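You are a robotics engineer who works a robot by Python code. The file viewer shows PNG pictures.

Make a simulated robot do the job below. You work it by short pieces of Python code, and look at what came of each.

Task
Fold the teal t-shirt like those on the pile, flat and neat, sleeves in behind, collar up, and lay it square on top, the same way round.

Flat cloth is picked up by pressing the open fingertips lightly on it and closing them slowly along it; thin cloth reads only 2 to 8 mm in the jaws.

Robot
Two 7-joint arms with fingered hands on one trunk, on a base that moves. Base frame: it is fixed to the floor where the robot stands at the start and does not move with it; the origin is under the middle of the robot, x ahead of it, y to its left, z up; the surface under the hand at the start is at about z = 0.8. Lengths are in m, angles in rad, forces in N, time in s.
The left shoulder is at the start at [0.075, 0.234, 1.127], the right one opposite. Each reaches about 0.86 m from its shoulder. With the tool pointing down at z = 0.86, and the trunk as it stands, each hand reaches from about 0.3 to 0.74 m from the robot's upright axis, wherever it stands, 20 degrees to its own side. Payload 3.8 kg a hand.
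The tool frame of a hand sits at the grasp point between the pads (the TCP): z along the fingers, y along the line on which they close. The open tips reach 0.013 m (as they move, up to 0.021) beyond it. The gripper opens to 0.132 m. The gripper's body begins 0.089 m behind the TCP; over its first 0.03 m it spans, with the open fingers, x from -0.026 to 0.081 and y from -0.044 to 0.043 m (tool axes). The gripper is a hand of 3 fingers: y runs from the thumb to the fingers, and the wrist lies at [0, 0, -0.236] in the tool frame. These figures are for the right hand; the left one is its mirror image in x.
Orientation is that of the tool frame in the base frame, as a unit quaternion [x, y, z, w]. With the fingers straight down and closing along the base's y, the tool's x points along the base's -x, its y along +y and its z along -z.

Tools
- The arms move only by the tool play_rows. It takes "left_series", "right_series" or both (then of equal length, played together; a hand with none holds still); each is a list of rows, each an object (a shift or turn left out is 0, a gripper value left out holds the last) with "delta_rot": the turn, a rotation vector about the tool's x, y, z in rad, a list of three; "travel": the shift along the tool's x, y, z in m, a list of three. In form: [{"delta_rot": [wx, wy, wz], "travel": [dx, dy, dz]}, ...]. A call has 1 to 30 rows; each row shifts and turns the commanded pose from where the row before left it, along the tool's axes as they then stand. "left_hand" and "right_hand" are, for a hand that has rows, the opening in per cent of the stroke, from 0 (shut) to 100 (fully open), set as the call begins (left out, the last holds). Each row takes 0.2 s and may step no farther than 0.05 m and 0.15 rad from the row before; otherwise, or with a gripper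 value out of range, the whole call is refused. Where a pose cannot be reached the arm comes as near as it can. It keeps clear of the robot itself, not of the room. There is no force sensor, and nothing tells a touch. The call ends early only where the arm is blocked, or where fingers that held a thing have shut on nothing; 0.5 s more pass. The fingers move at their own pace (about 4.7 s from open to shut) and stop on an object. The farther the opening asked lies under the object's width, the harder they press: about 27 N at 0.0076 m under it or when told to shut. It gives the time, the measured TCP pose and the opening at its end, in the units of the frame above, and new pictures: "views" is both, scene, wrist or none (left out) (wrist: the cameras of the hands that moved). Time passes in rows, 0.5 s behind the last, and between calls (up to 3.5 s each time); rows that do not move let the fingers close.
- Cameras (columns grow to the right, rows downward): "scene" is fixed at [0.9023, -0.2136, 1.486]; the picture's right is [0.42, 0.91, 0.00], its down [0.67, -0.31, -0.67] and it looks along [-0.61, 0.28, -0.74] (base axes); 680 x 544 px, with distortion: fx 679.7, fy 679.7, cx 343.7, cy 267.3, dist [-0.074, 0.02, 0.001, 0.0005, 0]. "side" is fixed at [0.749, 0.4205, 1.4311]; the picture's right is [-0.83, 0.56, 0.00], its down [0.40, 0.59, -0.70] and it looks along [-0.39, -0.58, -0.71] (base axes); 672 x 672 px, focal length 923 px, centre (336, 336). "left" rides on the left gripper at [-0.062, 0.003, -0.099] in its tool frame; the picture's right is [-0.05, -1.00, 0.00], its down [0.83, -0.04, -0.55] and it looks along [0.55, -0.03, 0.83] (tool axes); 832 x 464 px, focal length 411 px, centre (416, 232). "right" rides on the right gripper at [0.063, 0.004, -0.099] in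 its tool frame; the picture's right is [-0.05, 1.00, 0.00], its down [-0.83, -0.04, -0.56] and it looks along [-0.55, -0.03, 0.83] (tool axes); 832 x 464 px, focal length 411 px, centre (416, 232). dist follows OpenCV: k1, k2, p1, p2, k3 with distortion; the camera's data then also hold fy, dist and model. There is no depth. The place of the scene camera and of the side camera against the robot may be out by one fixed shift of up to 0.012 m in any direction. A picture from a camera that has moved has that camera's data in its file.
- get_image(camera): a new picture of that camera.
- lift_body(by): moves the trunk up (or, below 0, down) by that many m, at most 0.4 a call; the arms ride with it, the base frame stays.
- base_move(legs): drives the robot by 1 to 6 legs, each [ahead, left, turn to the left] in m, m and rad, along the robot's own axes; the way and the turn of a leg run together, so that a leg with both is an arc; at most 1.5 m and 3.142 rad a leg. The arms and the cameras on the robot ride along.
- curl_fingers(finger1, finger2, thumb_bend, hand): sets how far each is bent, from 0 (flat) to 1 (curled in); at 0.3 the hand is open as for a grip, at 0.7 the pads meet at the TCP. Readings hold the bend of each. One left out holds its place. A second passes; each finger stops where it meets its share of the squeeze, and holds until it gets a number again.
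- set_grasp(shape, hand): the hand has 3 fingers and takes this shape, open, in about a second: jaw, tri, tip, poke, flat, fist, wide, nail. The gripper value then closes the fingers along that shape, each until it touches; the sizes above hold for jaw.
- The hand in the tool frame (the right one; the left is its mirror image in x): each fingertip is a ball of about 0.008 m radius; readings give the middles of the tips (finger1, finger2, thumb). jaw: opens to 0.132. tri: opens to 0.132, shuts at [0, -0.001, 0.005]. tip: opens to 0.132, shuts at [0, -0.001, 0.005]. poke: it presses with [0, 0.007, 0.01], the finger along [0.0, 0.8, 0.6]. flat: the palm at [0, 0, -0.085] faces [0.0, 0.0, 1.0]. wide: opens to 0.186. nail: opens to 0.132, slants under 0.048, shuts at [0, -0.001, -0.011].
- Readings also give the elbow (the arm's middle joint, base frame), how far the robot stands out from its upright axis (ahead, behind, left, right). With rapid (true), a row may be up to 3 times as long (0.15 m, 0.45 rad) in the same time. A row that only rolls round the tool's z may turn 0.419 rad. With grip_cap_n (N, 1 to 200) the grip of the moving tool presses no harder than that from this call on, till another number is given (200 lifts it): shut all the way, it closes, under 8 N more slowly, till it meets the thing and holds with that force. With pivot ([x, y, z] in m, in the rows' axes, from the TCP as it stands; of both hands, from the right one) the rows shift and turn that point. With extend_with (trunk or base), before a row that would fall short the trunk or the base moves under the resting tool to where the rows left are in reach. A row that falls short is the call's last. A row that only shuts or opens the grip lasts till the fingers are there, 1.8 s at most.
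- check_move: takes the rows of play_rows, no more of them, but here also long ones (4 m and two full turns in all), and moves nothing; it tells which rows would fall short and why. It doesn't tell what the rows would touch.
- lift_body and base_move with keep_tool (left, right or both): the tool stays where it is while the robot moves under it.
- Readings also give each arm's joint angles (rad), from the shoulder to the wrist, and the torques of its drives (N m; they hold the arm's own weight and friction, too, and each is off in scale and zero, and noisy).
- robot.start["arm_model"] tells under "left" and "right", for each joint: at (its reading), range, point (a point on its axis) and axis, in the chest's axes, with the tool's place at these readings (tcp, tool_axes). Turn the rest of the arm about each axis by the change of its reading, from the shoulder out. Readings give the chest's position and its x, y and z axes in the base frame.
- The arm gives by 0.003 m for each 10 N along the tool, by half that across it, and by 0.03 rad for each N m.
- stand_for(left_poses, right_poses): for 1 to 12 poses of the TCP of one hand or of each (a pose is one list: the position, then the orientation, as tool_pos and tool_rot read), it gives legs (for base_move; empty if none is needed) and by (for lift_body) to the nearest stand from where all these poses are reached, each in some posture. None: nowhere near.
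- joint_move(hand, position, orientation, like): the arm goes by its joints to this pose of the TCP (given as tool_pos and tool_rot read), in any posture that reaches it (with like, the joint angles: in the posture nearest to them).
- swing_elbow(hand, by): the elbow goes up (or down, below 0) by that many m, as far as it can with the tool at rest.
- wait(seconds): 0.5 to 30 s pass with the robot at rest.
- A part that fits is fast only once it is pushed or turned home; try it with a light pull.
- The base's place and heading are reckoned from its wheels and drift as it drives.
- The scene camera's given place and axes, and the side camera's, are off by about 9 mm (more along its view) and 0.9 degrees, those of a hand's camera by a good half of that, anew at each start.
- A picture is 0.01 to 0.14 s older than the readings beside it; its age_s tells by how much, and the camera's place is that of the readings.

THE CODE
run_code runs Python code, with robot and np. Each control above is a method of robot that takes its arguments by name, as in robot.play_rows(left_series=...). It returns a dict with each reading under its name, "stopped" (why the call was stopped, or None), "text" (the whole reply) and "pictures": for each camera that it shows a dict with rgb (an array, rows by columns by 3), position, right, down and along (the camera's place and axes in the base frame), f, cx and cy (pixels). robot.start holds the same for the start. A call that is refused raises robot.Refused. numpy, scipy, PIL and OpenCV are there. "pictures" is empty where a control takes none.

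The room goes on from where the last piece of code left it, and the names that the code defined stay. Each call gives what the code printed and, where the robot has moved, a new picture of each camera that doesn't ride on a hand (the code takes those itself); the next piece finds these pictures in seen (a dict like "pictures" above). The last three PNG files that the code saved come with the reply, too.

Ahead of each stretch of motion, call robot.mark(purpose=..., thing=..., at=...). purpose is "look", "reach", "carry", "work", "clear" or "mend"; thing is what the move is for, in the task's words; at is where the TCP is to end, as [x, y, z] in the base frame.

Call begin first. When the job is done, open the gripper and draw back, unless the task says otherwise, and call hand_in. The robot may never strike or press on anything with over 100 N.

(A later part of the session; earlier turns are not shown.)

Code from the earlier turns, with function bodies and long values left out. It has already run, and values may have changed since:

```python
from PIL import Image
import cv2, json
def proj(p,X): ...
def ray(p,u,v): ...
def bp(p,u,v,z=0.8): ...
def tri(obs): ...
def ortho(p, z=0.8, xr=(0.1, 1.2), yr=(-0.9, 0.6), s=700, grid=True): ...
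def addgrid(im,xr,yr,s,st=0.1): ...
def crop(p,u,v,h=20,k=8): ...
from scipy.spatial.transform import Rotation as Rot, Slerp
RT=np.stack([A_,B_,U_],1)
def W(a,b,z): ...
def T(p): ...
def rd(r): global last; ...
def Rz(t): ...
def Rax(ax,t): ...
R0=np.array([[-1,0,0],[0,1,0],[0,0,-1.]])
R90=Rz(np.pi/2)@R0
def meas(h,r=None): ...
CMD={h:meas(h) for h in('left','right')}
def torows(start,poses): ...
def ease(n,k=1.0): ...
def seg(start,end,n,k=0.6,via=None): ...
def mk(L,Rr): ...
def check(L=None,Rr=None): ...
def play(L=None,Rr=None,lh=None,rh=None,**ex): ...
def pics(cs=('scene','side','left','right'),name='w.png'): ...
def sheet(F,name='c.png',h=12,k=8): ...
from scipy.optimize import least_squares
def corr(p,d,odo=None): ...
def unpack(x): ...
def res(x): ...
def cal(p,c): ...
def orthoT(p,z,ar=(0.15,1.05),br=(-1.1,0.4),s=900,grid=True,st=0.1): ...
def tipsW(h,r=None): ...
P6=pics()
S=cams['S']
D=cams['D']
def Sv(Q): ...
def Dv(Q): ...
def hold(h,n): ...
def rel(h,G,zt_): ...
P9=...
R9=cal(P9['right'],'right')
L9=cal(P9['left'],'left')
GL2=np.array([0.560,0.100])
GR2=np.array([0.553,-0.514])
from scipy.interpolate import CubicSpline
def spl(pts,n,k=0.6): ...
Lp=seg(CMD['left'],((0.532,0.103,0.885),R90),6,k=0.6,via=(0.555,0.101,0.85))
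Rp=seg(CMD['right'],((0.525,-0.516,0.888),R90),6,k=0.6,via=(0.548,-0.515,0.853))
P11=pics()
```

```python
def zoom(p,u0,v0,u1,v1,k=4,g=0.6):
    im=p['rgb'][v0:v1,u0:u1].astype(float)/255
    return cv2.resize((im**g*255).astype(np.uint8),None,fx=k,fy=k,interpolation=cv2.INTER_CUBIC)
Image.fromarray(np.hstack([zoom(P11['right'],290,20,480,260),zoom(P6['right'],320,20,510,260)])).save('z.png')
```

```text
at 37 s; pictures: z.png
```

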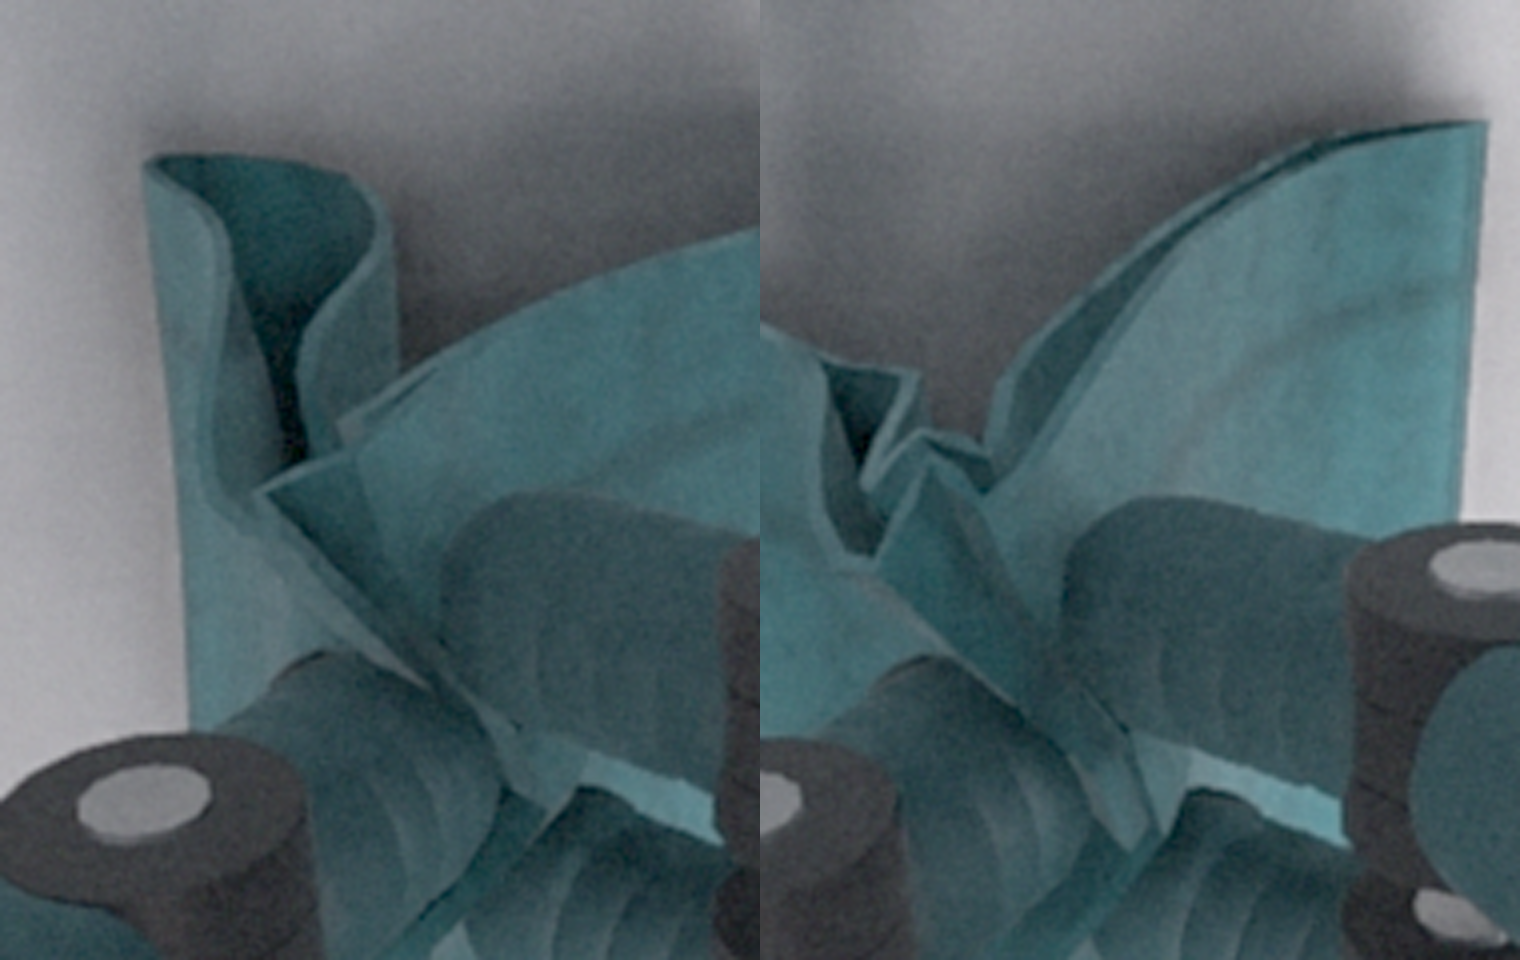

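```python
arc=spl([(0.532,0.885),(0.485,0.965),(0.41,1.028),(0.312,1.066)],16,k=0.6)
Lp=[((a,0.104,z),R90) for a,z in arc];Rp=[((a-0.007,-0.517,z+0.003),R90) for a,z in arc]
c=robot.check_move(**mk(Lp,Rp));print(c['text'])
if 'every row is in reach' in c['text']:
    r=play(Lp,Rp)
    P12=pics()
```

```text
left_series 16 max step 0.0242 0.0
right_series 16 max step 0.0242 0.0
every row is in reach
left fingertips at the last pose, as now bent (base frame): [[0.235, 0.22, 1.061], [0.244, 0.198, 1.061], [0.256, 0.216, 1.061]]
right fingertips at the last pose, as now bent (base frame): [[0.475, -0.378, 1.064], [0.466, -0.356, 1.064], [0.483, -0.362, 1.065]]
left_series 16 max step 0.0242 0.0
right_series 16 max step 0.0242 0.0
t 40.2 stopped None base [0.0566, -0.1613, 0.393] chest [ 0.019 -0.169  1.114]
left [0.3116 0.1025 1.066 ] z [ 0.   -0.01 -1.  ] y [-1. -0. -0.] open 0.0 q [2.241, 1.754, -1.274, 2.313, -0.983, 1.717, 1.108] tau [7.2, -1.17, 3.71, -3.09, -0.11, 0.49, -0.06]
right [ 0.3049 -0.5179  1.0689] z [-0.  0. -1.] y [-1. -0.  0.] open 0.0 q [2.225, 1.984, -1.316, 2.257, -1.026, 1.799, 0.822] tau [6.05, -1.37, 3.56, -2.77, -0.25, 0.61, 0.03]
left err mm [-0.4 -1.5  0. ] rot [-0.006 -0.002  0.004] tips [[-0.0114, 0.0111, 0.0053], [0.0124, 0.0113, 0.0052], [0.0, -0.0069, 0.0049]]
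right err mm [-0.1 -0.9 -0.1] rot [0.002 0.001 0.002] tips [[0.0119, 0.0082, 0.0054], [-0.0118, 0.0084, 0.0047], [-0.0002, -0.0047, 0.0041]]
at 41 s; pictures: scene, side, w.png
```

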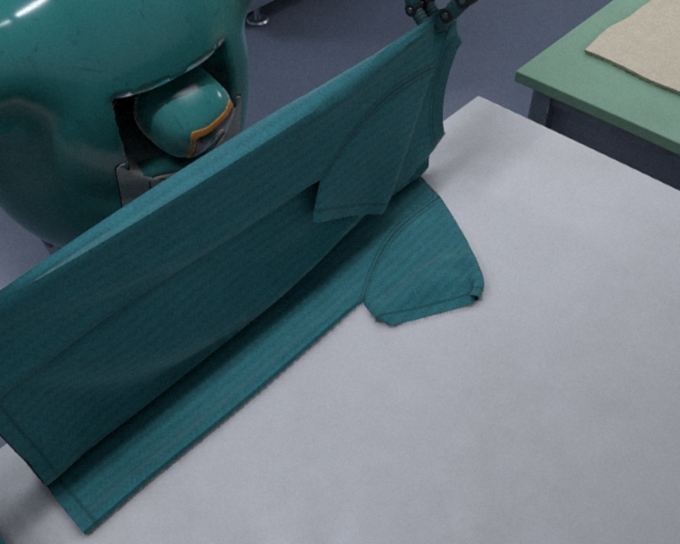

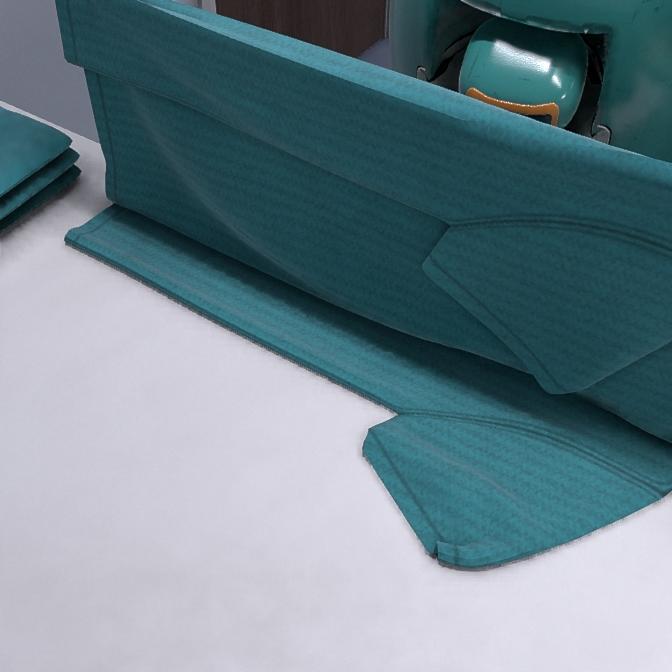

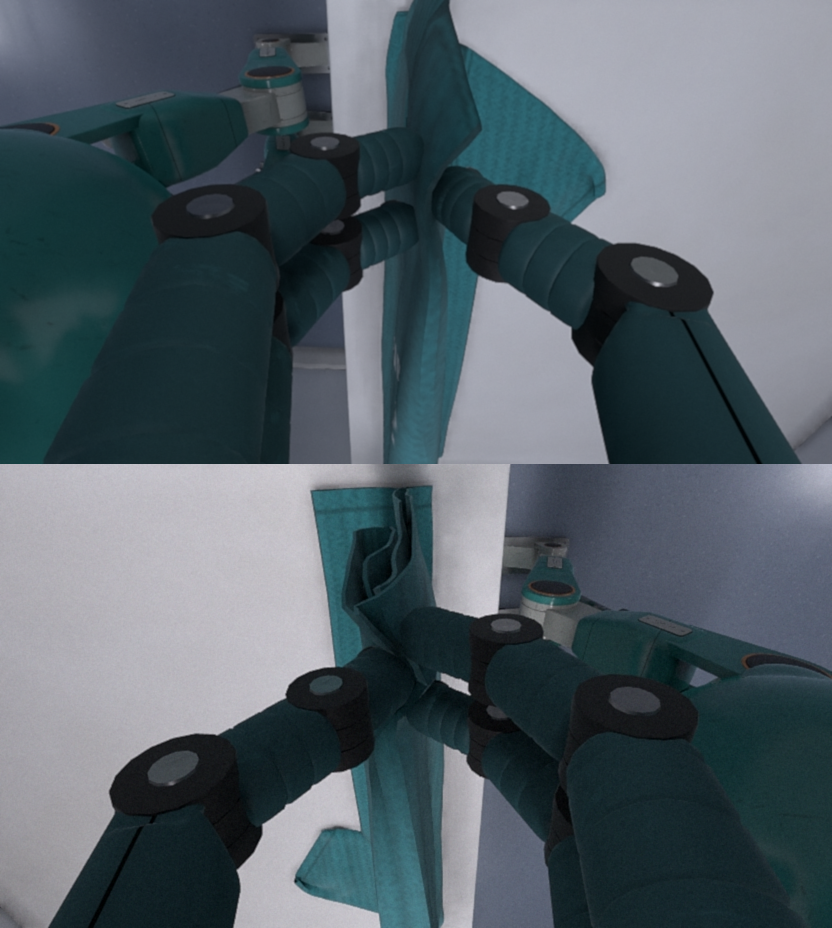

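```python
for n,a,b in[('tip',(383,213),(562,394)),('cuff',(313,222),(422,266)),('armpit',(319,182),(450,223)),('near armpit',(363,301),(398,414)),('near hem',(86,534),(65,240))]:
    X_,e=tri([(S,*a),(D,*b)]);print(n,T(X_).round(3),e)
R12=cal(P12['right'],'right');L12=cal(P12['left'],'left')
print(T(bp(R12,312,25,0.803)),T(bp(R12,432,22,0.808)),T(bp(R12,442,440,0.808)),T(bp(L12,393,15,0.808)),T(bp(L12,385,250,0.808)),T(bp(L12,605,185,0.803)))
```

```text
tip [ 0.325 -0.006  0.833] [array([-0.6, -1.3]), array([-1.3,  1.9])]
cuff [ 0.331 -0.143  0.917] [array([ 0.1, -0. ]), array([0., 0.])]
armpit [ 0.326 -0.125  0.966] [array([-0.4, -1. ]), array([-0.8,  1.3])]
near armpit [ 0.393 -0.123  0.801] [array([0.3, 0.5]), array([ 0.5, -0.6])]
near hem [ 0.383 -0.536  0.801] [array([-0.2, -0.5]), array([-0.3,  0.4])]
[ 0.38174804 -0.53686019  0.803     ] [ 0.28774093 -0.53527636  0.808     ] [0.28583669 0.0490717  0.808     ] [0.29020965 0.11926509 0.808     ] [ 0.28617733 -0.11063766  0.808     ] [ 0.50531905 -0.02195759  0.803     ]
at 41 s; pictures: none, as the robot has not moved
```

```python
arc=spl([(0.312,1.066),(0.328,1.040),(0.44,0.934),(0.546,0.826)],22,k=0.5)
print(arc.round(3).tolist())
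Lp=[((a,0.104,z),R90) for a,z in arc];Rp=[((a-0.007,-0.517,z+0.002),R90) for a,z in arc]
c=robot.check_move(**mk(Lp,Rp));print(c['text'])
if 'every row is in reach' in c['text']:
    robot.mark(purpose='work',thing='teal t-shirt: lay it down with the far side and sleeve folded under',at=W(0.539,-0.517,0.828).tolist())
    r=play(Lp,Rp)
    P13=pics()
    Image.fromarray(orthoT(Sv(P13),0.808,(0.2,0.7),(-0.65,0.25),1400,st=0.05)).save('s.png')
    Image.fromarray(orthoT(Dv(P13),0.808,(0.2,0.7),(-0.65,0.25),1400,st=0.05)).save('d.png')
```

```text
[[0.316, 1.059], [0.322, 1.049], [0.329, 1.039], [0.337, 1.028], [0.346, 1.017], [0.357, 1.005], [0.37, 0.993], [0.383, 0.981], [0.397, 0.969], [0.412, 0.957], [0.427, 0.945], [0.442, 0.932], [0.456, 0.92], [0.469, 0.907], [0.482, 0.894], [0.494, 0.882], [0.505, 0.87], [0.516, 0.859], [0.525, 0.849], [0.533, 0.84], [0.54, 0.832], [0.546, 0.826]]
left_series 22 max step 0.0193 0.0
right_series 22 max step 0.0193 0.0
every row is in reach
left fingertips at the last pose, as now bent (base frame): [[0.452, 0.309, 0.821], [0.461, 0.286, 0.821], [0.473, 0.304, 0.821]]
right fingertips at the last pose, as now bent (base frame): [[0.692, -0.29, 0.822], [0.683, -0.268, 0.822], [0.699, -0.274, 0.823]]
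left_series 22 max step 0.0193 0.0
right_series 22 max step 0.0193 0.0
t 46.8 stopped None base [0.0566, -0.1613, 0.393] chest [ 0.019 -0.169  1.114]
left [0.546  0.1028 0.8262] z [ 0.  0. -1.] y [-1.  0. -0.] open 0.0 q [1.813, 1.178, -1.583, 1.539, -1.445, 1.267, 0.728] tau [16.56, 5.84, 5.4, -1.07, -0.37, 0.1, -0.02]
right [ 0.539  -0.5178  0.8277] z [-0. -0. -1.] y [-1.  0.  0.] open 0.0 q [1.841, 1.326, -1.695, 1.52, -1.37, 1.206, 0.548] tau [15.56, 5.79, 4.01, -1.71, -0.43, 0.12, 0.04]
left err mm [-0.  -1.2  0.2] rot [ 0.003 -0.001 -0.003] tips [[-0.0114, 0.0111, 0.0053], [0.0124, 0.0113, 0.0052], [0.0, -0.0069, 0.0049]]
right err mm [ 0.  -0.8 -0.3] rot [-0.001  0.002 -0.003] tips [[0.0119, 0.0082, 0.0054], [-0.0118, 0.0084, 0.0047], [-0.0002, -0.0047, 0.0041]]
at 47 s; pictures: scene, side, w.png, s.png, d.png
```

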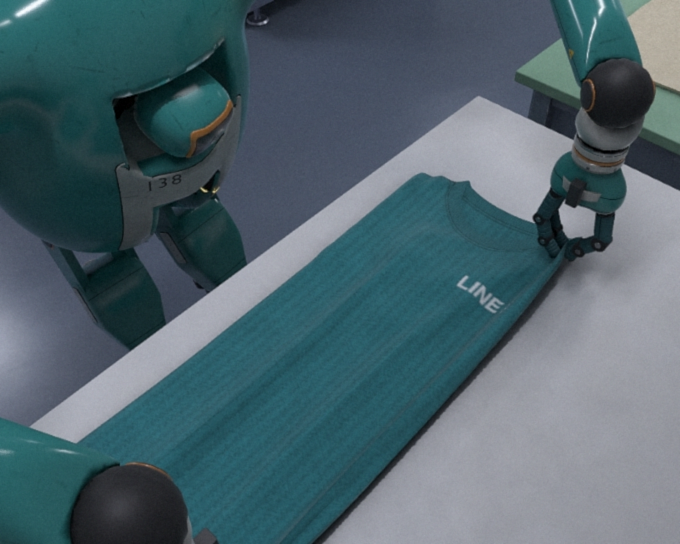

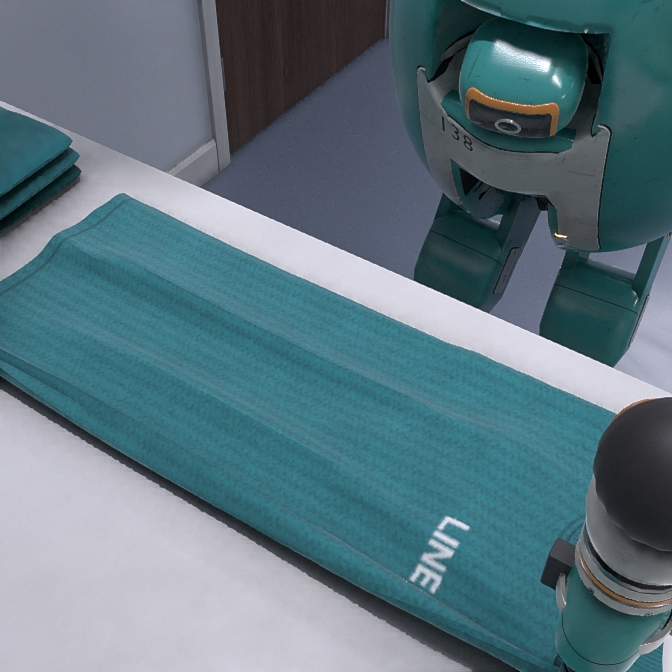

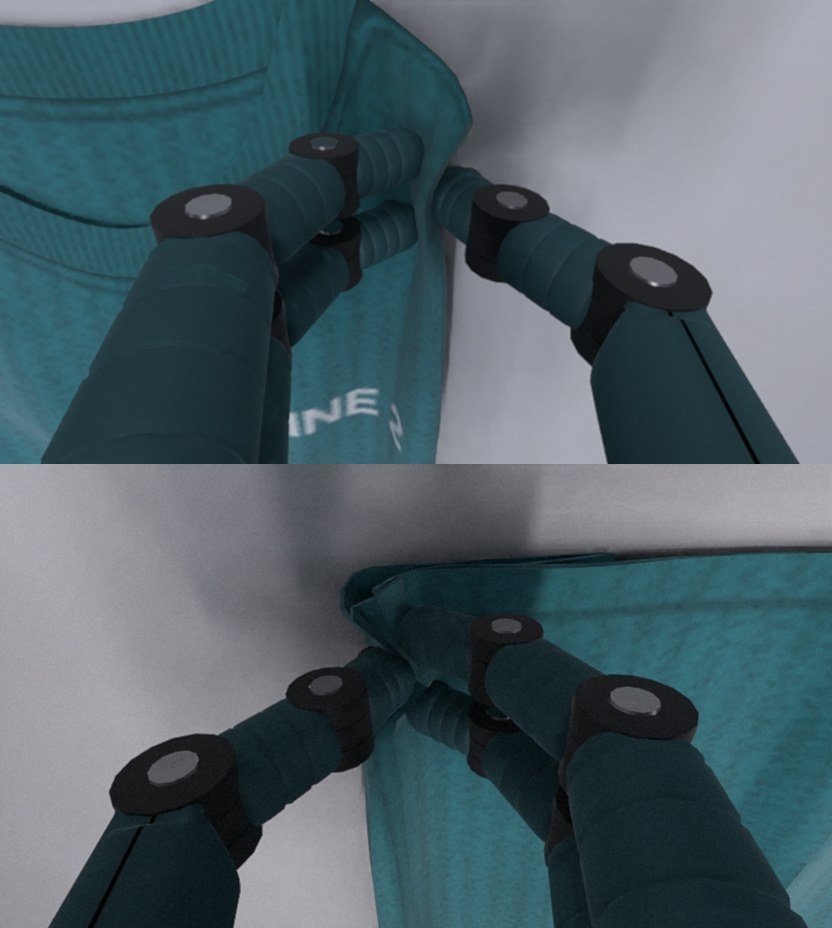

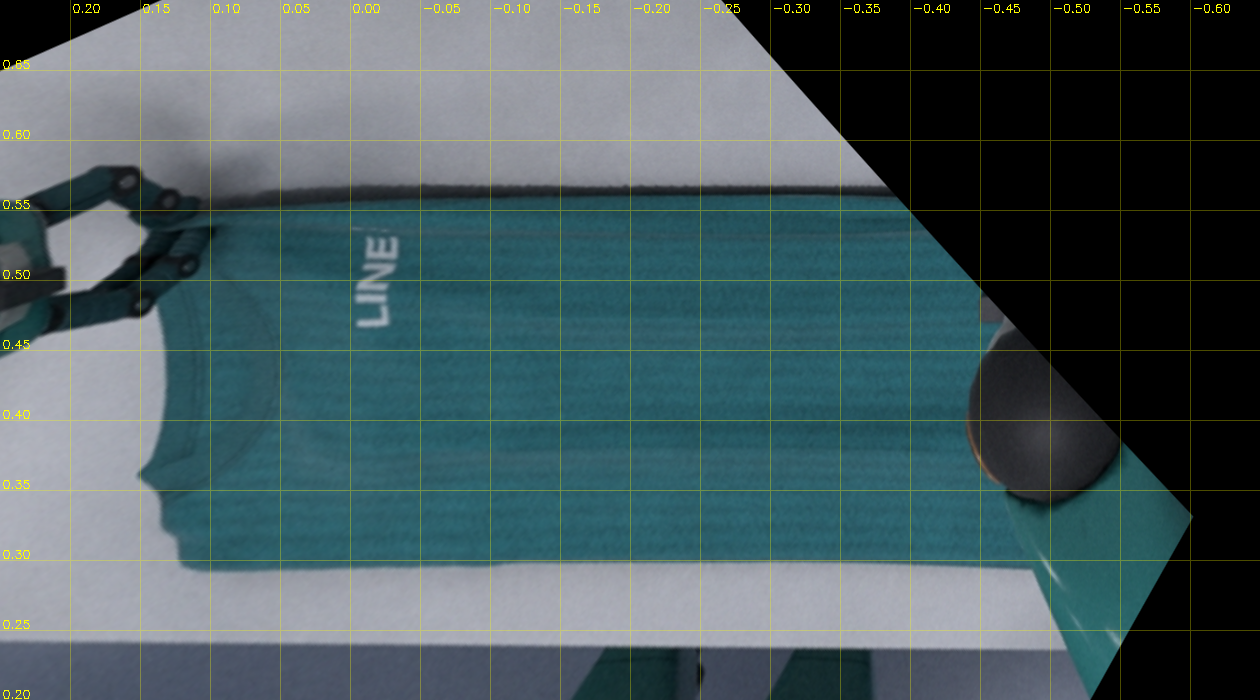

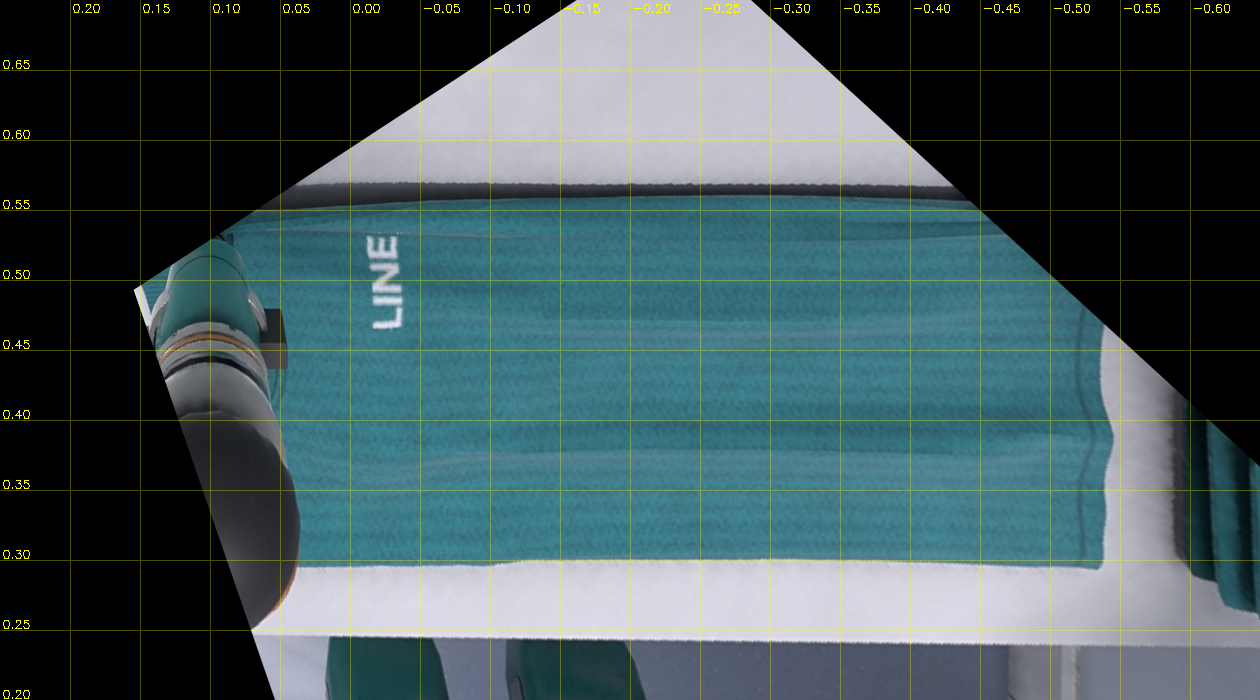

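```python
AM=robot.start['arm_model']
def fk(h,q):
    m=AM[h];R=np.eye(3);t=np.zeros(3);pts=[]
    for i in range(7):
        Ri=Rot.from_rotvec(np.array(m['axis'][i])*(q[i]-m['at'][i])).as_matrix();p=np.array(m['point'][i])
        pts.append(R@p+t)
        t=R@(p-Ri@p)+t;R=R@Ri
    return R@np.array(m['tcp'])+t,R@np.array(m['tool_axes']).T,np.array(pts)
def chest(r): return T(r['chest position']),RT.T@np.array(r['chest axes']).T
cp,cR=chest(last)
for h in('left','right'):
    p,R,_=fk(h,last[h+'_joint angles']);print(cp+cR@p,(cR@R).round(2).tolist(),meas(h)[0])
cp0=np.array([0.0266,0,1.1134]);cR0=np.array(robot.start['chest axes']).T
def ik(h,p,R,base,q0,dz=0):
    Rb=Rz(base[2]);cp=np.array([base[0],base[1],dz])+Rb@cp0;cR=Rb@cR0
    pt=cR.T@(np.array(p)-cp);Rt=cR.T@R;rg=np.array(AM[h]['range'])
    def f(q):
        a,B,_=fk(h,q);return np.r_[(a-pt)*100,Rot.from_matrix(B@Rt.T).as_rotvec()*30,(q-q0)*0.15]
    s=least_squares(f,np.clip(q0,rg[:,0]+.051,rg[:,1]-.051),bounds=(rg[:,0]+.05,rg[:,1]-.05))
    pts=fk(h,s.x)[2]@cR.T+cp
    return s.x,np.linalg.norm(s.fun[:6])/100,pts
R180=Rz(np.pi)@R0
base=(-0.008,-0.171,0.005)
qL=np.array(last['left_joint angles']);qR=np.array(last['right_joint angles'])
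for z,tl in[(0.82,0),(1.0,0),(1.1,0.15),(1.2,0.3),(1.22,0.45)]:
    Rr_=Rax([0,1,0],-tl)@R180
    qL,e1,_=ik('left',(0.327,-0.202,z),Rr_,base,qL);qR,e2,_=ik('right',(0.54,-0.202,z),Rr_,base,qR)
    print(z,tl,qL.round(2),round(e1,4),qR.round(2),round(e2,4))
for base in[(-0.01,-0.62,0),(-0.02,-0.62,-0.35),(-0.03,-0.6,-0.5),(-0.03,-0.52,-0.6)]:
    print(base)
    qL=np.array([2.2,1.2,-1.4,1.2,-1.2,1.7,-0.8]);qR=np.array([2.2,1.5,-1.4,1.8,-1.2,1.7,2.0])
    for b,z,tl in[(-0.96,1.22,0.8),(-0.85,1.11,0.65),(-0.74,1.0,0.5),(-0.625,0.885,0.3)]:
        Rr_=Rax([1,0,0],-tl)@R0
        qL,e1,pl=ik('left',(0.528,b,z),Rr_,base,qL);qR,e2,pr=ik('right',(0.315,b,z),Rr_,base,qR)
        print(' ',b,qL.round(2),round(e1,4),qR.round(2),round(e2,4),'elb',pl[3].round(2),pr[3].round(2))
```

```text
[0.54614897 0.10238374 0.8257895 ] [[-0.0, -1.0, -0.0], [-1.0, 0.0, 0.0], [-0.0, 0.0, -1.0]] [0.54599225 0.10284158 0.8262    ]
[ 0.53937755 -0.51771547  0.82772608] [[-0.0, -1.0, -0.0], [-1.0, 0.0, -0.0], [0.0, 0.0, -1.0]] [ 0.53902773 -0.51783151  0.8277    ]
0.82 0 [ 2.83  0.12 -2.42  2.   -0.38  0.32  2.68] 0.0 [ 1.95  0.64 -1.61  1.36 -1.43  1.28 -0.46] 0.0
1.0 0 [ 2.92  0.6  -2.07  1.98 -0.65  0.93  2.91] 0.0 [ 2.2   0.72 -1.49  1.32 -1.24  1.57 -0.51] 0.0
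1.1 0.15 [ 2.92  0.75 -1.83  1.87 -0.75  1.25  2.95] 0.0211 [ 2.37  0.77 -1.44  1.33 -1.26  1.65 -0.48] 0.0
1.2 0.3 [ 2.92  0.79 -1.59  1.69 -0.85  1.55  2.95] 0.0329 [ 2.53  0.77 -1.41  1.24 -1.28  1.73 -0.52] 0.0
1.22 0.45 [ 2.92  0.8  -1.51  1.69 -0.96  1.6   2.95] 0.0497 [ 2.57  0.82 -1.41  1.36 -1.37  1.67 -0.45] 0.0
(-0.01, -0.62, 0)
  -0.96 [ 2.53 -0.02 -1.37  0.19 -0.7   1.25 -0.73] 0.0346 [ 2.92  1.23 -2.11  2.13 -1.19  1.96  2.68] 0.1107 elb [ 0.29 -0.58  1.25] [ 0.21 -1.02  1.36]
  -0.85 [ 2.38  0.34 -1.5   0.84 -0.77  1.14 -0.62] 0.0 [ 2.92  1.08 -1.98  2.19 -0.94  1.85  2.9 ] 0.0 elb [ 0.35 -0.47  1.25] [ 0.23 -0.98  1.38]
  -0.74 [ 2.27  0.62 -1.65  1.3  -0.88  1.   -0.57] 0.0 [ 2.92  0.65 -2.17  2.12 -0.82  1.3   2.95] 0.0071 elb [ 0.37 -0.38  1.24] [ 0.25 -0.85  1.4 ]
  -0.625 [ 2.18  0.76 -1.83  1.49 -1.04  0.94 -0.59] 0.0 [ 2.87  0.22 -2.26  1.96 -0.63  0.82  2.95] 0.0 elb [ 0.37 -0.32  1.21] [ 0.25 -0.72  1.36]
(-0.02, -0.62, -0.35)
  -0.96 [ 2.35  0.52 -1.22  0.75 -1.06  1.22 -0.4 ] 0.0 [ 2.92  0.94 -1.94  1.8  -1.24  1.96  2.3 ] 0.0226 elb [ 0.39 -0.55  1.27] [ 0.1  -1.    1.39]
  -0.85 [ 2.18  0.89 -1.31  1.37 -1.13  1.13 -0.25] 0.0 [ 2.84  0.71 -1.87  1.87 -1.03  1.77  2.64] 0.0 elb [ 0.43 -0.43  1.23] [ 0.15 -0.94  1.39]
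  -0.74 [ 2.02  1.15 -1.4   1.7  -1.21  1.08 -0.26] 0.0 [ 2.7   0.43 -1.81  1.82 -1.    1.52  2.88] 0.0 elb [ 0.43 -0.34  1.2 ] [ 0.21 -0.87  1.34]
  -0.625 [ 1.88  1.32 -1.53  1.85 -1.35  1.05 -0.33] 0.0 [ 2.65  0.1  -1.9   1.64 -0.95  1.16  2.95] 0.0 elb [ 0.42 -0.29  1.18] [ 0.24 -0.78  1.29]
(-0.03, -0.6, -0.5)
  -0.96 [ 2.31  0.71 -1.25  0.89 -1.11  1.2  -0.31] 0.0 [ 2.87  0.8  -1.87  1.62 -1.31  1.96  2.15] 0.0 elb [ 0.42 -0.54  1.26] [ 0.07 -0.96  1.39]
  -0.85 [ 2.15  1.06 -1.32  1.46 -1.16  1.12 -0.18] 0.0 [ 2.78  0.61 -1.8   1.73 -1.13  1.78  2.51] 0.0 elb [ 0.45 -0.43  1.23] [ 0.12 -0.92  1.37]
  -0.74 [ 2.    1.32 -1.41  1.77 -1.22  1.07 -0.21] 0.0 [ 2.66  0.34 -1.75  1.7  -1.09  1.56  2.76] 0.0 elb [ 0.45 -0.34  1.2 ] [ 0.18 -0.87  1.33]
  -0.625 [ 1.84  1.49 -1.54  1.93 -1.36  1.03 -0.28] 0.0 [ 2.51  0.05 -1.74  1.54 -1.14  1.33  2.9 ] 0.0 elb [ 0.43 -0.28  1.18] [ 0.22 -0.8   1.25]
(-0.03, -0.52, -0.6)
  -0.96 [ 2.35  0.53 -1.27  0.51 -1.11  1.24 -0.41] 0.0 [ 2.71  0.84 -1.74  1.52 -1.53  1.96  1.96] 0.0 elb [ 0.39 -0.55  1.26] [ 0.05 -0.93  1.36]
  -0.85 [ 2.18  0.98 -1.36  1.31 -1.19  1.11 -0.14] 0.0 [ 2.62  0.7  -1.68  1.71 -1.34  1.84  2.36] 0.0 elb [ 0.46 -0.42  1.24] [ 0.09 -0.9   1.34]
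  -0.74 [ 2.04  1.25 -1.45  1.69 -1.26  1.04 -0.1 ] 0.0 [ 2.5   0.47 -1.65  1.75 -1.28  1.66  2.66] 0.0 elb [ 0.47 -0.33  1.21] [ 0.15 -0.86  1.3 ]
  -0.625 [ 1.89  1.42 -1.58  1.89 -1.39  1.01 -0.13] 0.0 [ 2.35  0.19 -1.65  1.66 -1.35  1.44  2.85] 0.0 elb [ 0.47 -0.27  1.18] [ 0.2  -0.81  1.22]
at 47 s; pictures: none, as the robot has not moved
```

```python
def pair(c,psi,tau,half=0.1065,tauL=None,tauR=None):
    c=np.array(c,float);l=Rz(psi)@np.array([0,1,0.])
    f=lambda t:Rz(psi)@Rax([0,1,0],-t)@R90
    return (c+half*l,f(tau if tauL is None else tauL)),(c-half*l,f(tau if tauR is None else tauR))
hp=np.pi/2
keys=[((0.4335,-0.202,0.88),hp,0),((0.4335,-0.202,0.815),hp,0),((0.4335,-0.202,0.9),hp,0),((0.4335,-0.202,1.0),hp,0),((0.4335,-0.202,1.08),hp,0),((0.4335,-0.202,1.15),hp-0.1,0.05),((0.4335,-0.202,1.2),hp-0.4,0.2),
((0.44,-0.21,1.22),0.7,0.4),((0.45,-0.23,1.22),0,0.55),((0.46,-0.27,1.22),-0.5,0.65),((0.47,-0.28,1.22),-1.07,0.7)]
PP=[pair(*k) for k in keys]
print(PP[0][0][1].round(2))
c=robot.check_move(**mk([p[0] for p in PP],[p[1] for p in PP]));print(c['text'])
base=(-0.008,-0.171,0.005)
qL=np.array(last['left_joint angles']);qR=np.array(last['right_joint angles'])
for k,(l,r_) in zip(keys,PP):
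    qL,e1,pl=ik('left',*l,base,qL);qR,e2,pr=ik('right',*r_,base,qR)
    print(k[0][2],qL.round(2),round(e1,4),qR.round(2),round(e2,4),pl[3].round(2),pr[3].round(2))
```

```text
[[ 1. -0.  0.]
 [-0. -1.  0.]
 [ 0.  0. -1.]]
left_series 11 max step 0.3801 1.571
right_series 11 max step 0.3193 1.571
every row is in reach
left fingertips at the last pose, as now bent (base frame): [[0.612, 0.013, 1.209], [0.597, -0.006, 1.209], [0.615, -0.005, 1.221]]
right fingertips at the last pose, as now bent (base frame): [[0.465, -0.173, 1.211], [0.48, -0.154, 1.211], [0.479, -0.169, 1.22]]
0.88 [ 2.82  0.35 -2.26  2.03 -0.71  0.55  2.95] 0.0 [ 2.03  0.68 -1.56  1.38 -1.37  1.38 -0.46] 0.0 [ 0.28 -0.03  1.36] [ 0.38 -0.45  1.17]
0.815 [ 2.75  0.18 -2.36  2.   -0.7   0.37  2.95] 0.0 [ 1.94  0.64 -1.61  1.35 -1.44  1.28 -0.46] 0.0 [ 0.28 -0.08  1.32] [ 0.39 -0.45  1.13]
0.9 [ 2.87  0.37 -2.26  2.03 -0.63  0.58  2.88] 0.0 [ 2.06  0.69 -1.55  1.38 -1.35  1.41 -0.47] 0.0 [ 0.26 -0.03  1.37] [ 0.38 -0.45  1.18]
1.0 [ 2.92  0.6  -2.07  1.98 -0.65  0.93  2.91] 0.0 [ 2.2   0.72 -1.48  1.32 -1.25  1.58 -0.51] 0.0 [0.25 0.04 1.4 ] [ 0.37 -0.45  1.23]
1.08 [ 2.92  0.71 -1.9   1.87 -0.64  1.2   2.91] 0.0 [ 2.32  0.7  -1.44  1.18 -1.18  1.72 -0.57] 0.0 [0.25 0.07 1.4 ] [ 0.36 -0.43  1.26]
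1.15 [ 2.92  0.75 -1.77  1.71 -0.63  1.48  2.81] 0.0 [ 2.41  0.71 -1.41  1.04 -1.13  1.82 -0.54] 0.0 [0.24 0.08 1.4 ] [ 0.35 -0.43  1.29]
1.2 [ 2.92  0.75 -1.67  1.61 -0.72  1.74  2.52] 0.0 [ 2.45  0.88 -1.37  1.15 -1.07  1.77 -0.25] 0.0 [0.24 0.08 1.41] [ 0.32 -0.48  1.31]
1.22 [ 2.92  0.81 -1.62  1.67 -0.96  1.8   2.06] 0.0 [ 2.5   1.19 -1.37  1.54 -1.12  1.58  0.3 ] 0.0 [0.24 0.1  1.4 ] [ 0.28 -0.57  1.31]
1.22 [ 2.79  0.99 -1.55  1.8  -1.26  1.55  1.37] 0.0 [ 2.66  1.34 -1.42  1.96 -1.31  1.65  1.21] 0.0 [0.25 0.16 1.37] [ 0.23 -0.6   1.33]
1.22 [ 2.61  0.98 -1.46  1.68 -1.34  1.28  0.83] 0.0 [ 2.79  1.27 -1.51  2.07 -1.32  1.87  1.79] 0.0 [0.29 0.17 1.34] [ 0.22 -0.58  1.35]
1.22 [ 2.37  0.84 -1.26  1.3  -1.16  1.22  0.01] 0.0 [ 2.92  0.97 -1.74  1.92 -1.12  1.96  2.37] 0.0213 [0.34 0.13 1.29] [ 0.23 -0.49  1.4 ]
at 47 s; pictures: scene, side
```

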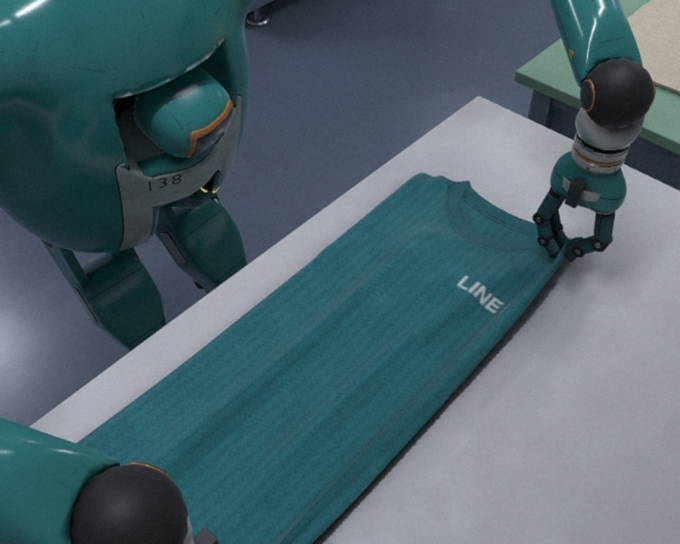

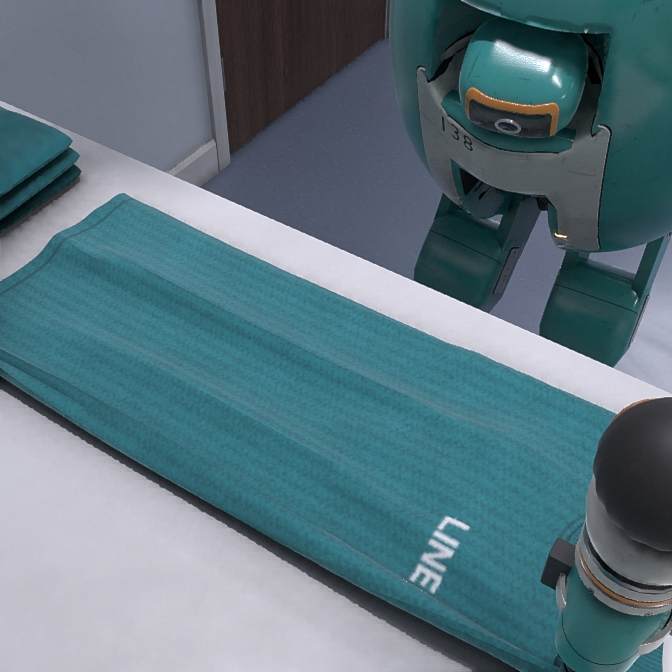

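```python
def rel2(h,G,zt_,R2,da):
    p,R=CMD[h]
    s=seg((p,R),(p+[da,0,0.0],R),3,k=0)
    s+=seg(s[-1],(p+[da+0.004,0,0.014],R),2,k=0)
    q=s[-1][0]
    s+=seg(s[-1],((*G,zt_),R2),17,k=0.7,via=(q[0]*0.8+G[0]*0.2,q[1]*0.8+G[1]*0.2,0.97))
    return s
GL3=np.array([0.330,-0.202]);GR3=np.array([0.538,-0.202])
Lp=rel2('left',GL3,0.865,R180,0.008);Rp=rel2('right',GR3,0.865,R180,0.008)
c=robot.check_move(**mk(Lp,Rp));print(c['text'])
if 'every row is in reach' in c['text']:
    robot.mark(purpose='reach',thing='teal t-shirt, both edges at mid length',at=W(*GR3,0.82).tolist())
    r=play(Lp,Rp,lh=45,rh=45)
    P14=pics()
    Image.fromarray(np.vstack([orthoT(Sv(P14),0.808,(0.2,0.7),(-0.65,0.25),1400,st=0.05),orthoT(Dv(P14),0.808,(0.2,0.7),(-0.65,0.25),1400,st=0.05)])).save('s.png')
```

```text
left_series 22 max step 0.0354 0.125
right_series 22 max step 0.0294 0.125
every row is in reach
left fingertips at the last pose, as now bent (base frame): [[0.376, -0.078, 0.86], [0.398, -0.069, 0.86], [0.38, -0.057, 0.86]]
right fingertips at the last pose, as now bent (base frame): [[0.589, 0.013, 0.86], [0.567, 0.004, 0.86], [0.573, 0.02, 0.861]]
left_series 22 max step 0.0354 0.125
right_series 22 max step 0.0294 0.125
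t 52.2 stopped None base [0.0566, -0.1613, 0.393] chest [ 0.019 -0.169  1.114]
left [ 0.3305 -0.2031  0.865 ] z [ 0.  0. -1.] y [ 0. -1. -0.] open 0.0595 q [2.777, 0.332, -2.253, 2.016, -0.784, 0.539, 3.014] tau [12.24, 7.1, 2.05, -2.37, -0.08, -0.05, -0.07]
right [ 0.5381 -0.2026  0.8644] z [-0. -0. -1.] y [ 0. -1.  0.] open 0.0598 q [2.0, 0.677, -1.559, 1.384, -1.396, 1.367, -0.459] tau [18.71, 5.39, 4.31, -1.43, -0.09, -0.13, 0.02]
left err mm [ 0.5 -1.1  0. ] rot [ 0.001 -0.004  0.002] tips [[-0.0113, 0.0385, 0.005], [0.0124, 0.0377, 0.0049], [0.0002, -0.0389, 0.005]]
right err mm [ 0.1 -0.6 -0.6] rot [-0.001  0.004  0.002] tips [[0.0116, 0.0378, 0.0051], [-0.0114, 0.0378, 0.0054], [-0.0004, -0.0388, 0.004]]
at 52 s; pictures: scene, side, w.png, s.png
```

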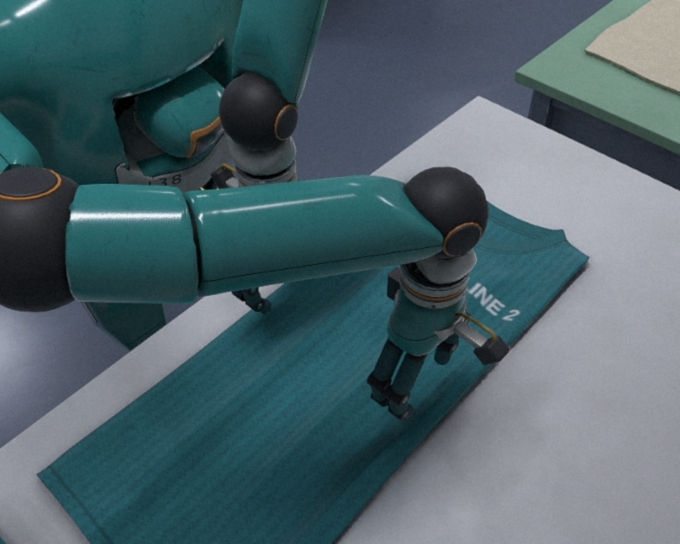

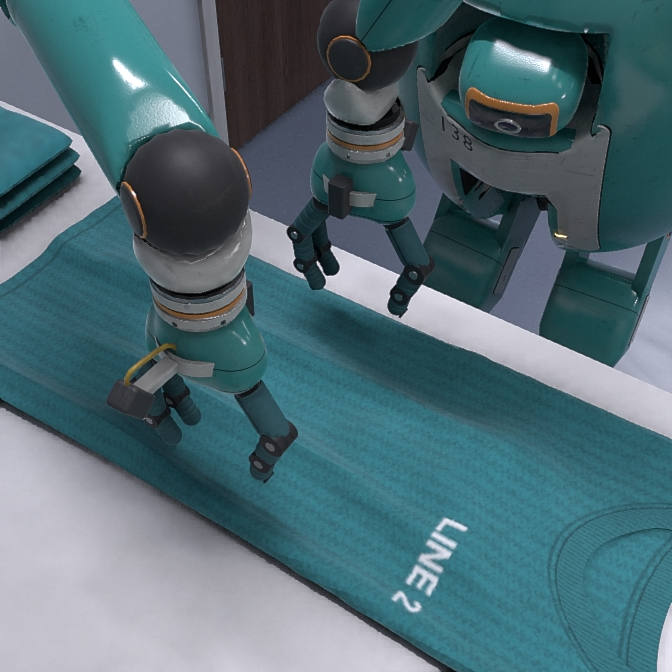

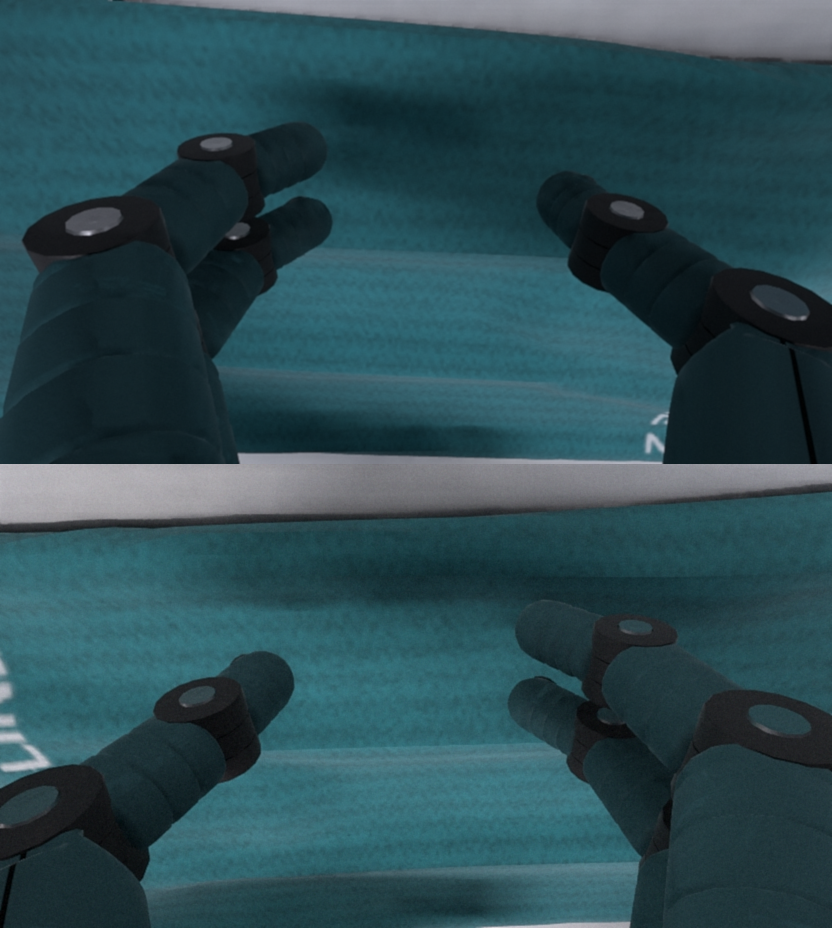

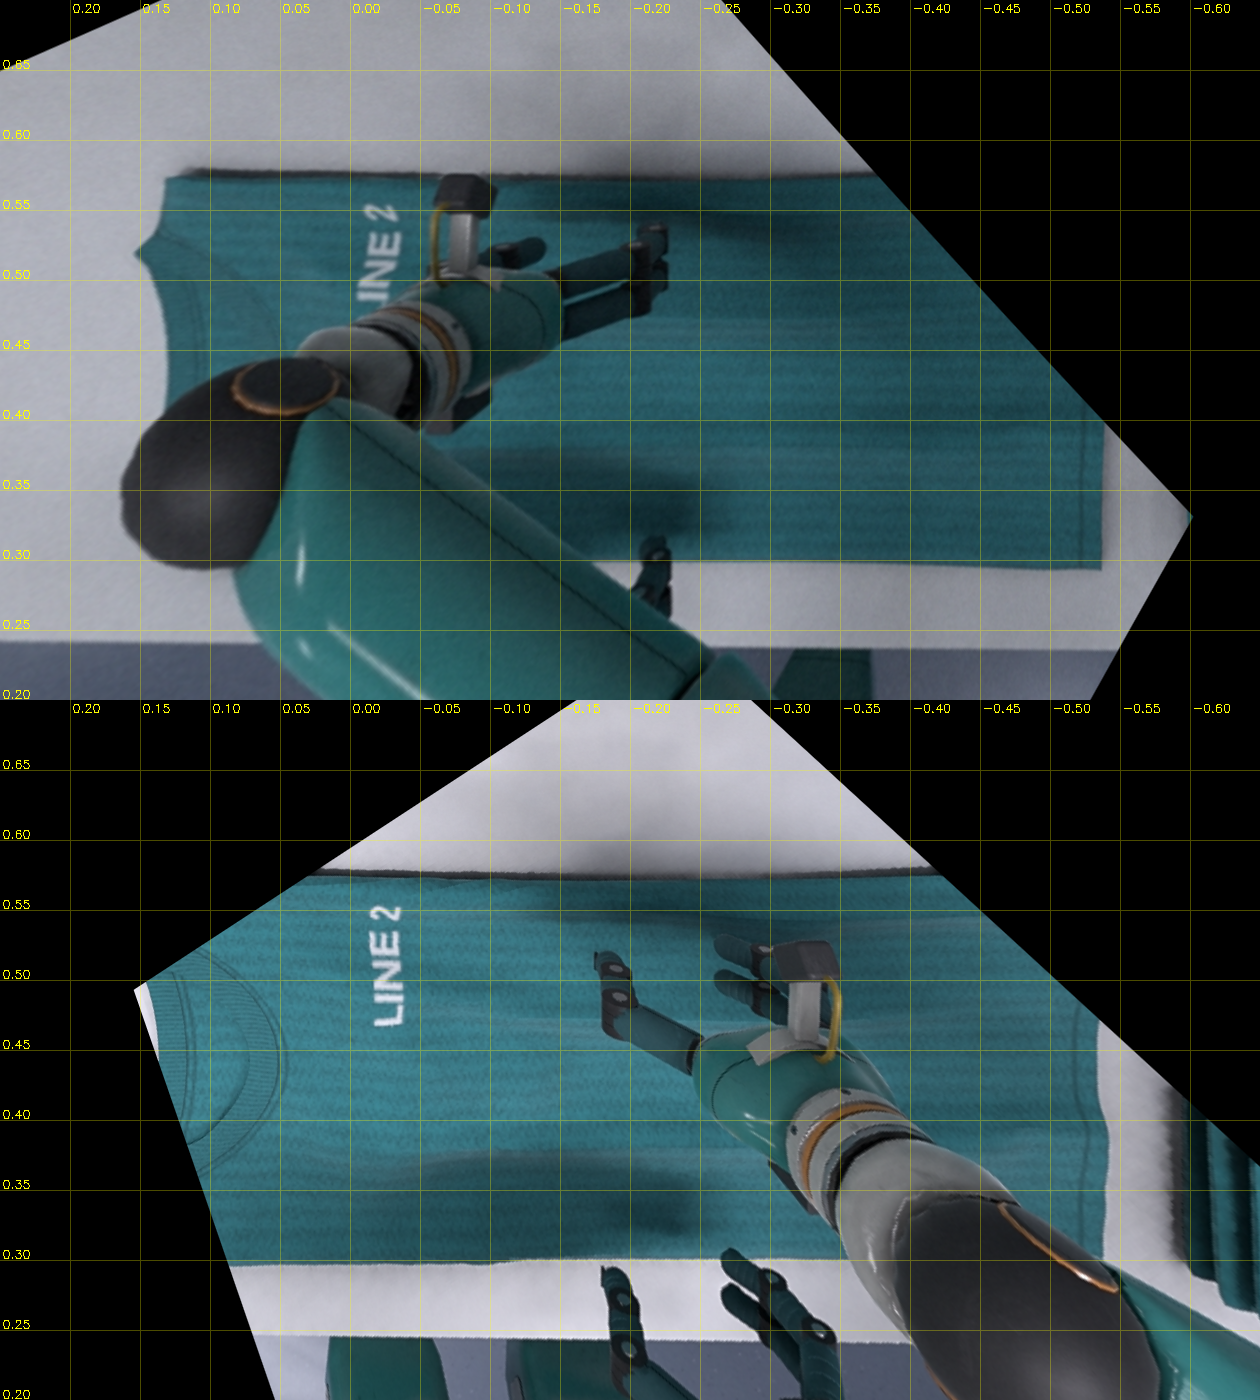

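```python
GL3=np.array([0.331,-0.200]);GR3=np.array([0.541,-0.200])
Lp=seg(CMD['left'],((*GL3,0.8135),R180),6,k=1)
Rp=seg(CMD['right'],((*GR3,0.8160),R180),6,k=1)
c=robot.check_move(**mk(Lp,Rp));print(c['text'])
if 'every row is in reach' in c['text']:
    r=play(Lp,Rp)
    P15=pics()
```

```text
left_series 6 max step 0.0124 0.0
right_series 6 max step 0.0118 0.0
every row is in reach
left fingertips at the last pose, as now bent (base frame): [[0.386, -0.1, 0.809], [0.408, -0.091, 0.809], [0.368, -0.025, 0.809]]
right fingertips at the last pose, as now bent (base frame): [[0.602, -0.012, 0.811], [0.58, -0.021, 0.811], [0.562, 0.055, 0.812]]
left_series 6 max step 0.0124 0.0
right_series 6 max step 0.0118 0.0
t 53.8 stopped None base [0.0566, -0.1613, 0.393] chest [ 0.019 -0.169  1.113]
left [ 0.3316 -0.2014  0.8148] z [ 0. -0. -1.] y [-0. -1.  0.] open 0.0595 q [2.721, 0.206, -2.34, 1.986, -0.791, 0.4, 3.021] tau [11.91, 6.14, 1.23, -2.12, -0.07, -0.06, 0.01]
right [ 0.5407 -0.2008  0.8166] z [-0. -0. -1.] y [-0. -1.  0.] open 0.0595 q [1.93, 0.634, -1.588, 1.344, -1.45, 1.3, -0.463] tau [18.21, 4.29, 3.67, -1.01, 0.14, -0.04, 0.02]
left err mm [ 0.6 -1.4  1.3] rot [-0.001 -0.004 -0.   ] tips [[-0.0113, 0.0385, 0.005], [0.0124, 0.0377, 0.0049], [0.0002, -0.0389, 0.005]]
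right err mm [-0.3 -0.8  0.6] rot [-0.002  0.002 -0.003] tips [[0.0116, 0.0378, 0.0051], [-0.0114, 0.0378, 0.0054], [-0.0004, -0.0388, 0.004]]
at 54 s; pictures: scene, side, w.png
```

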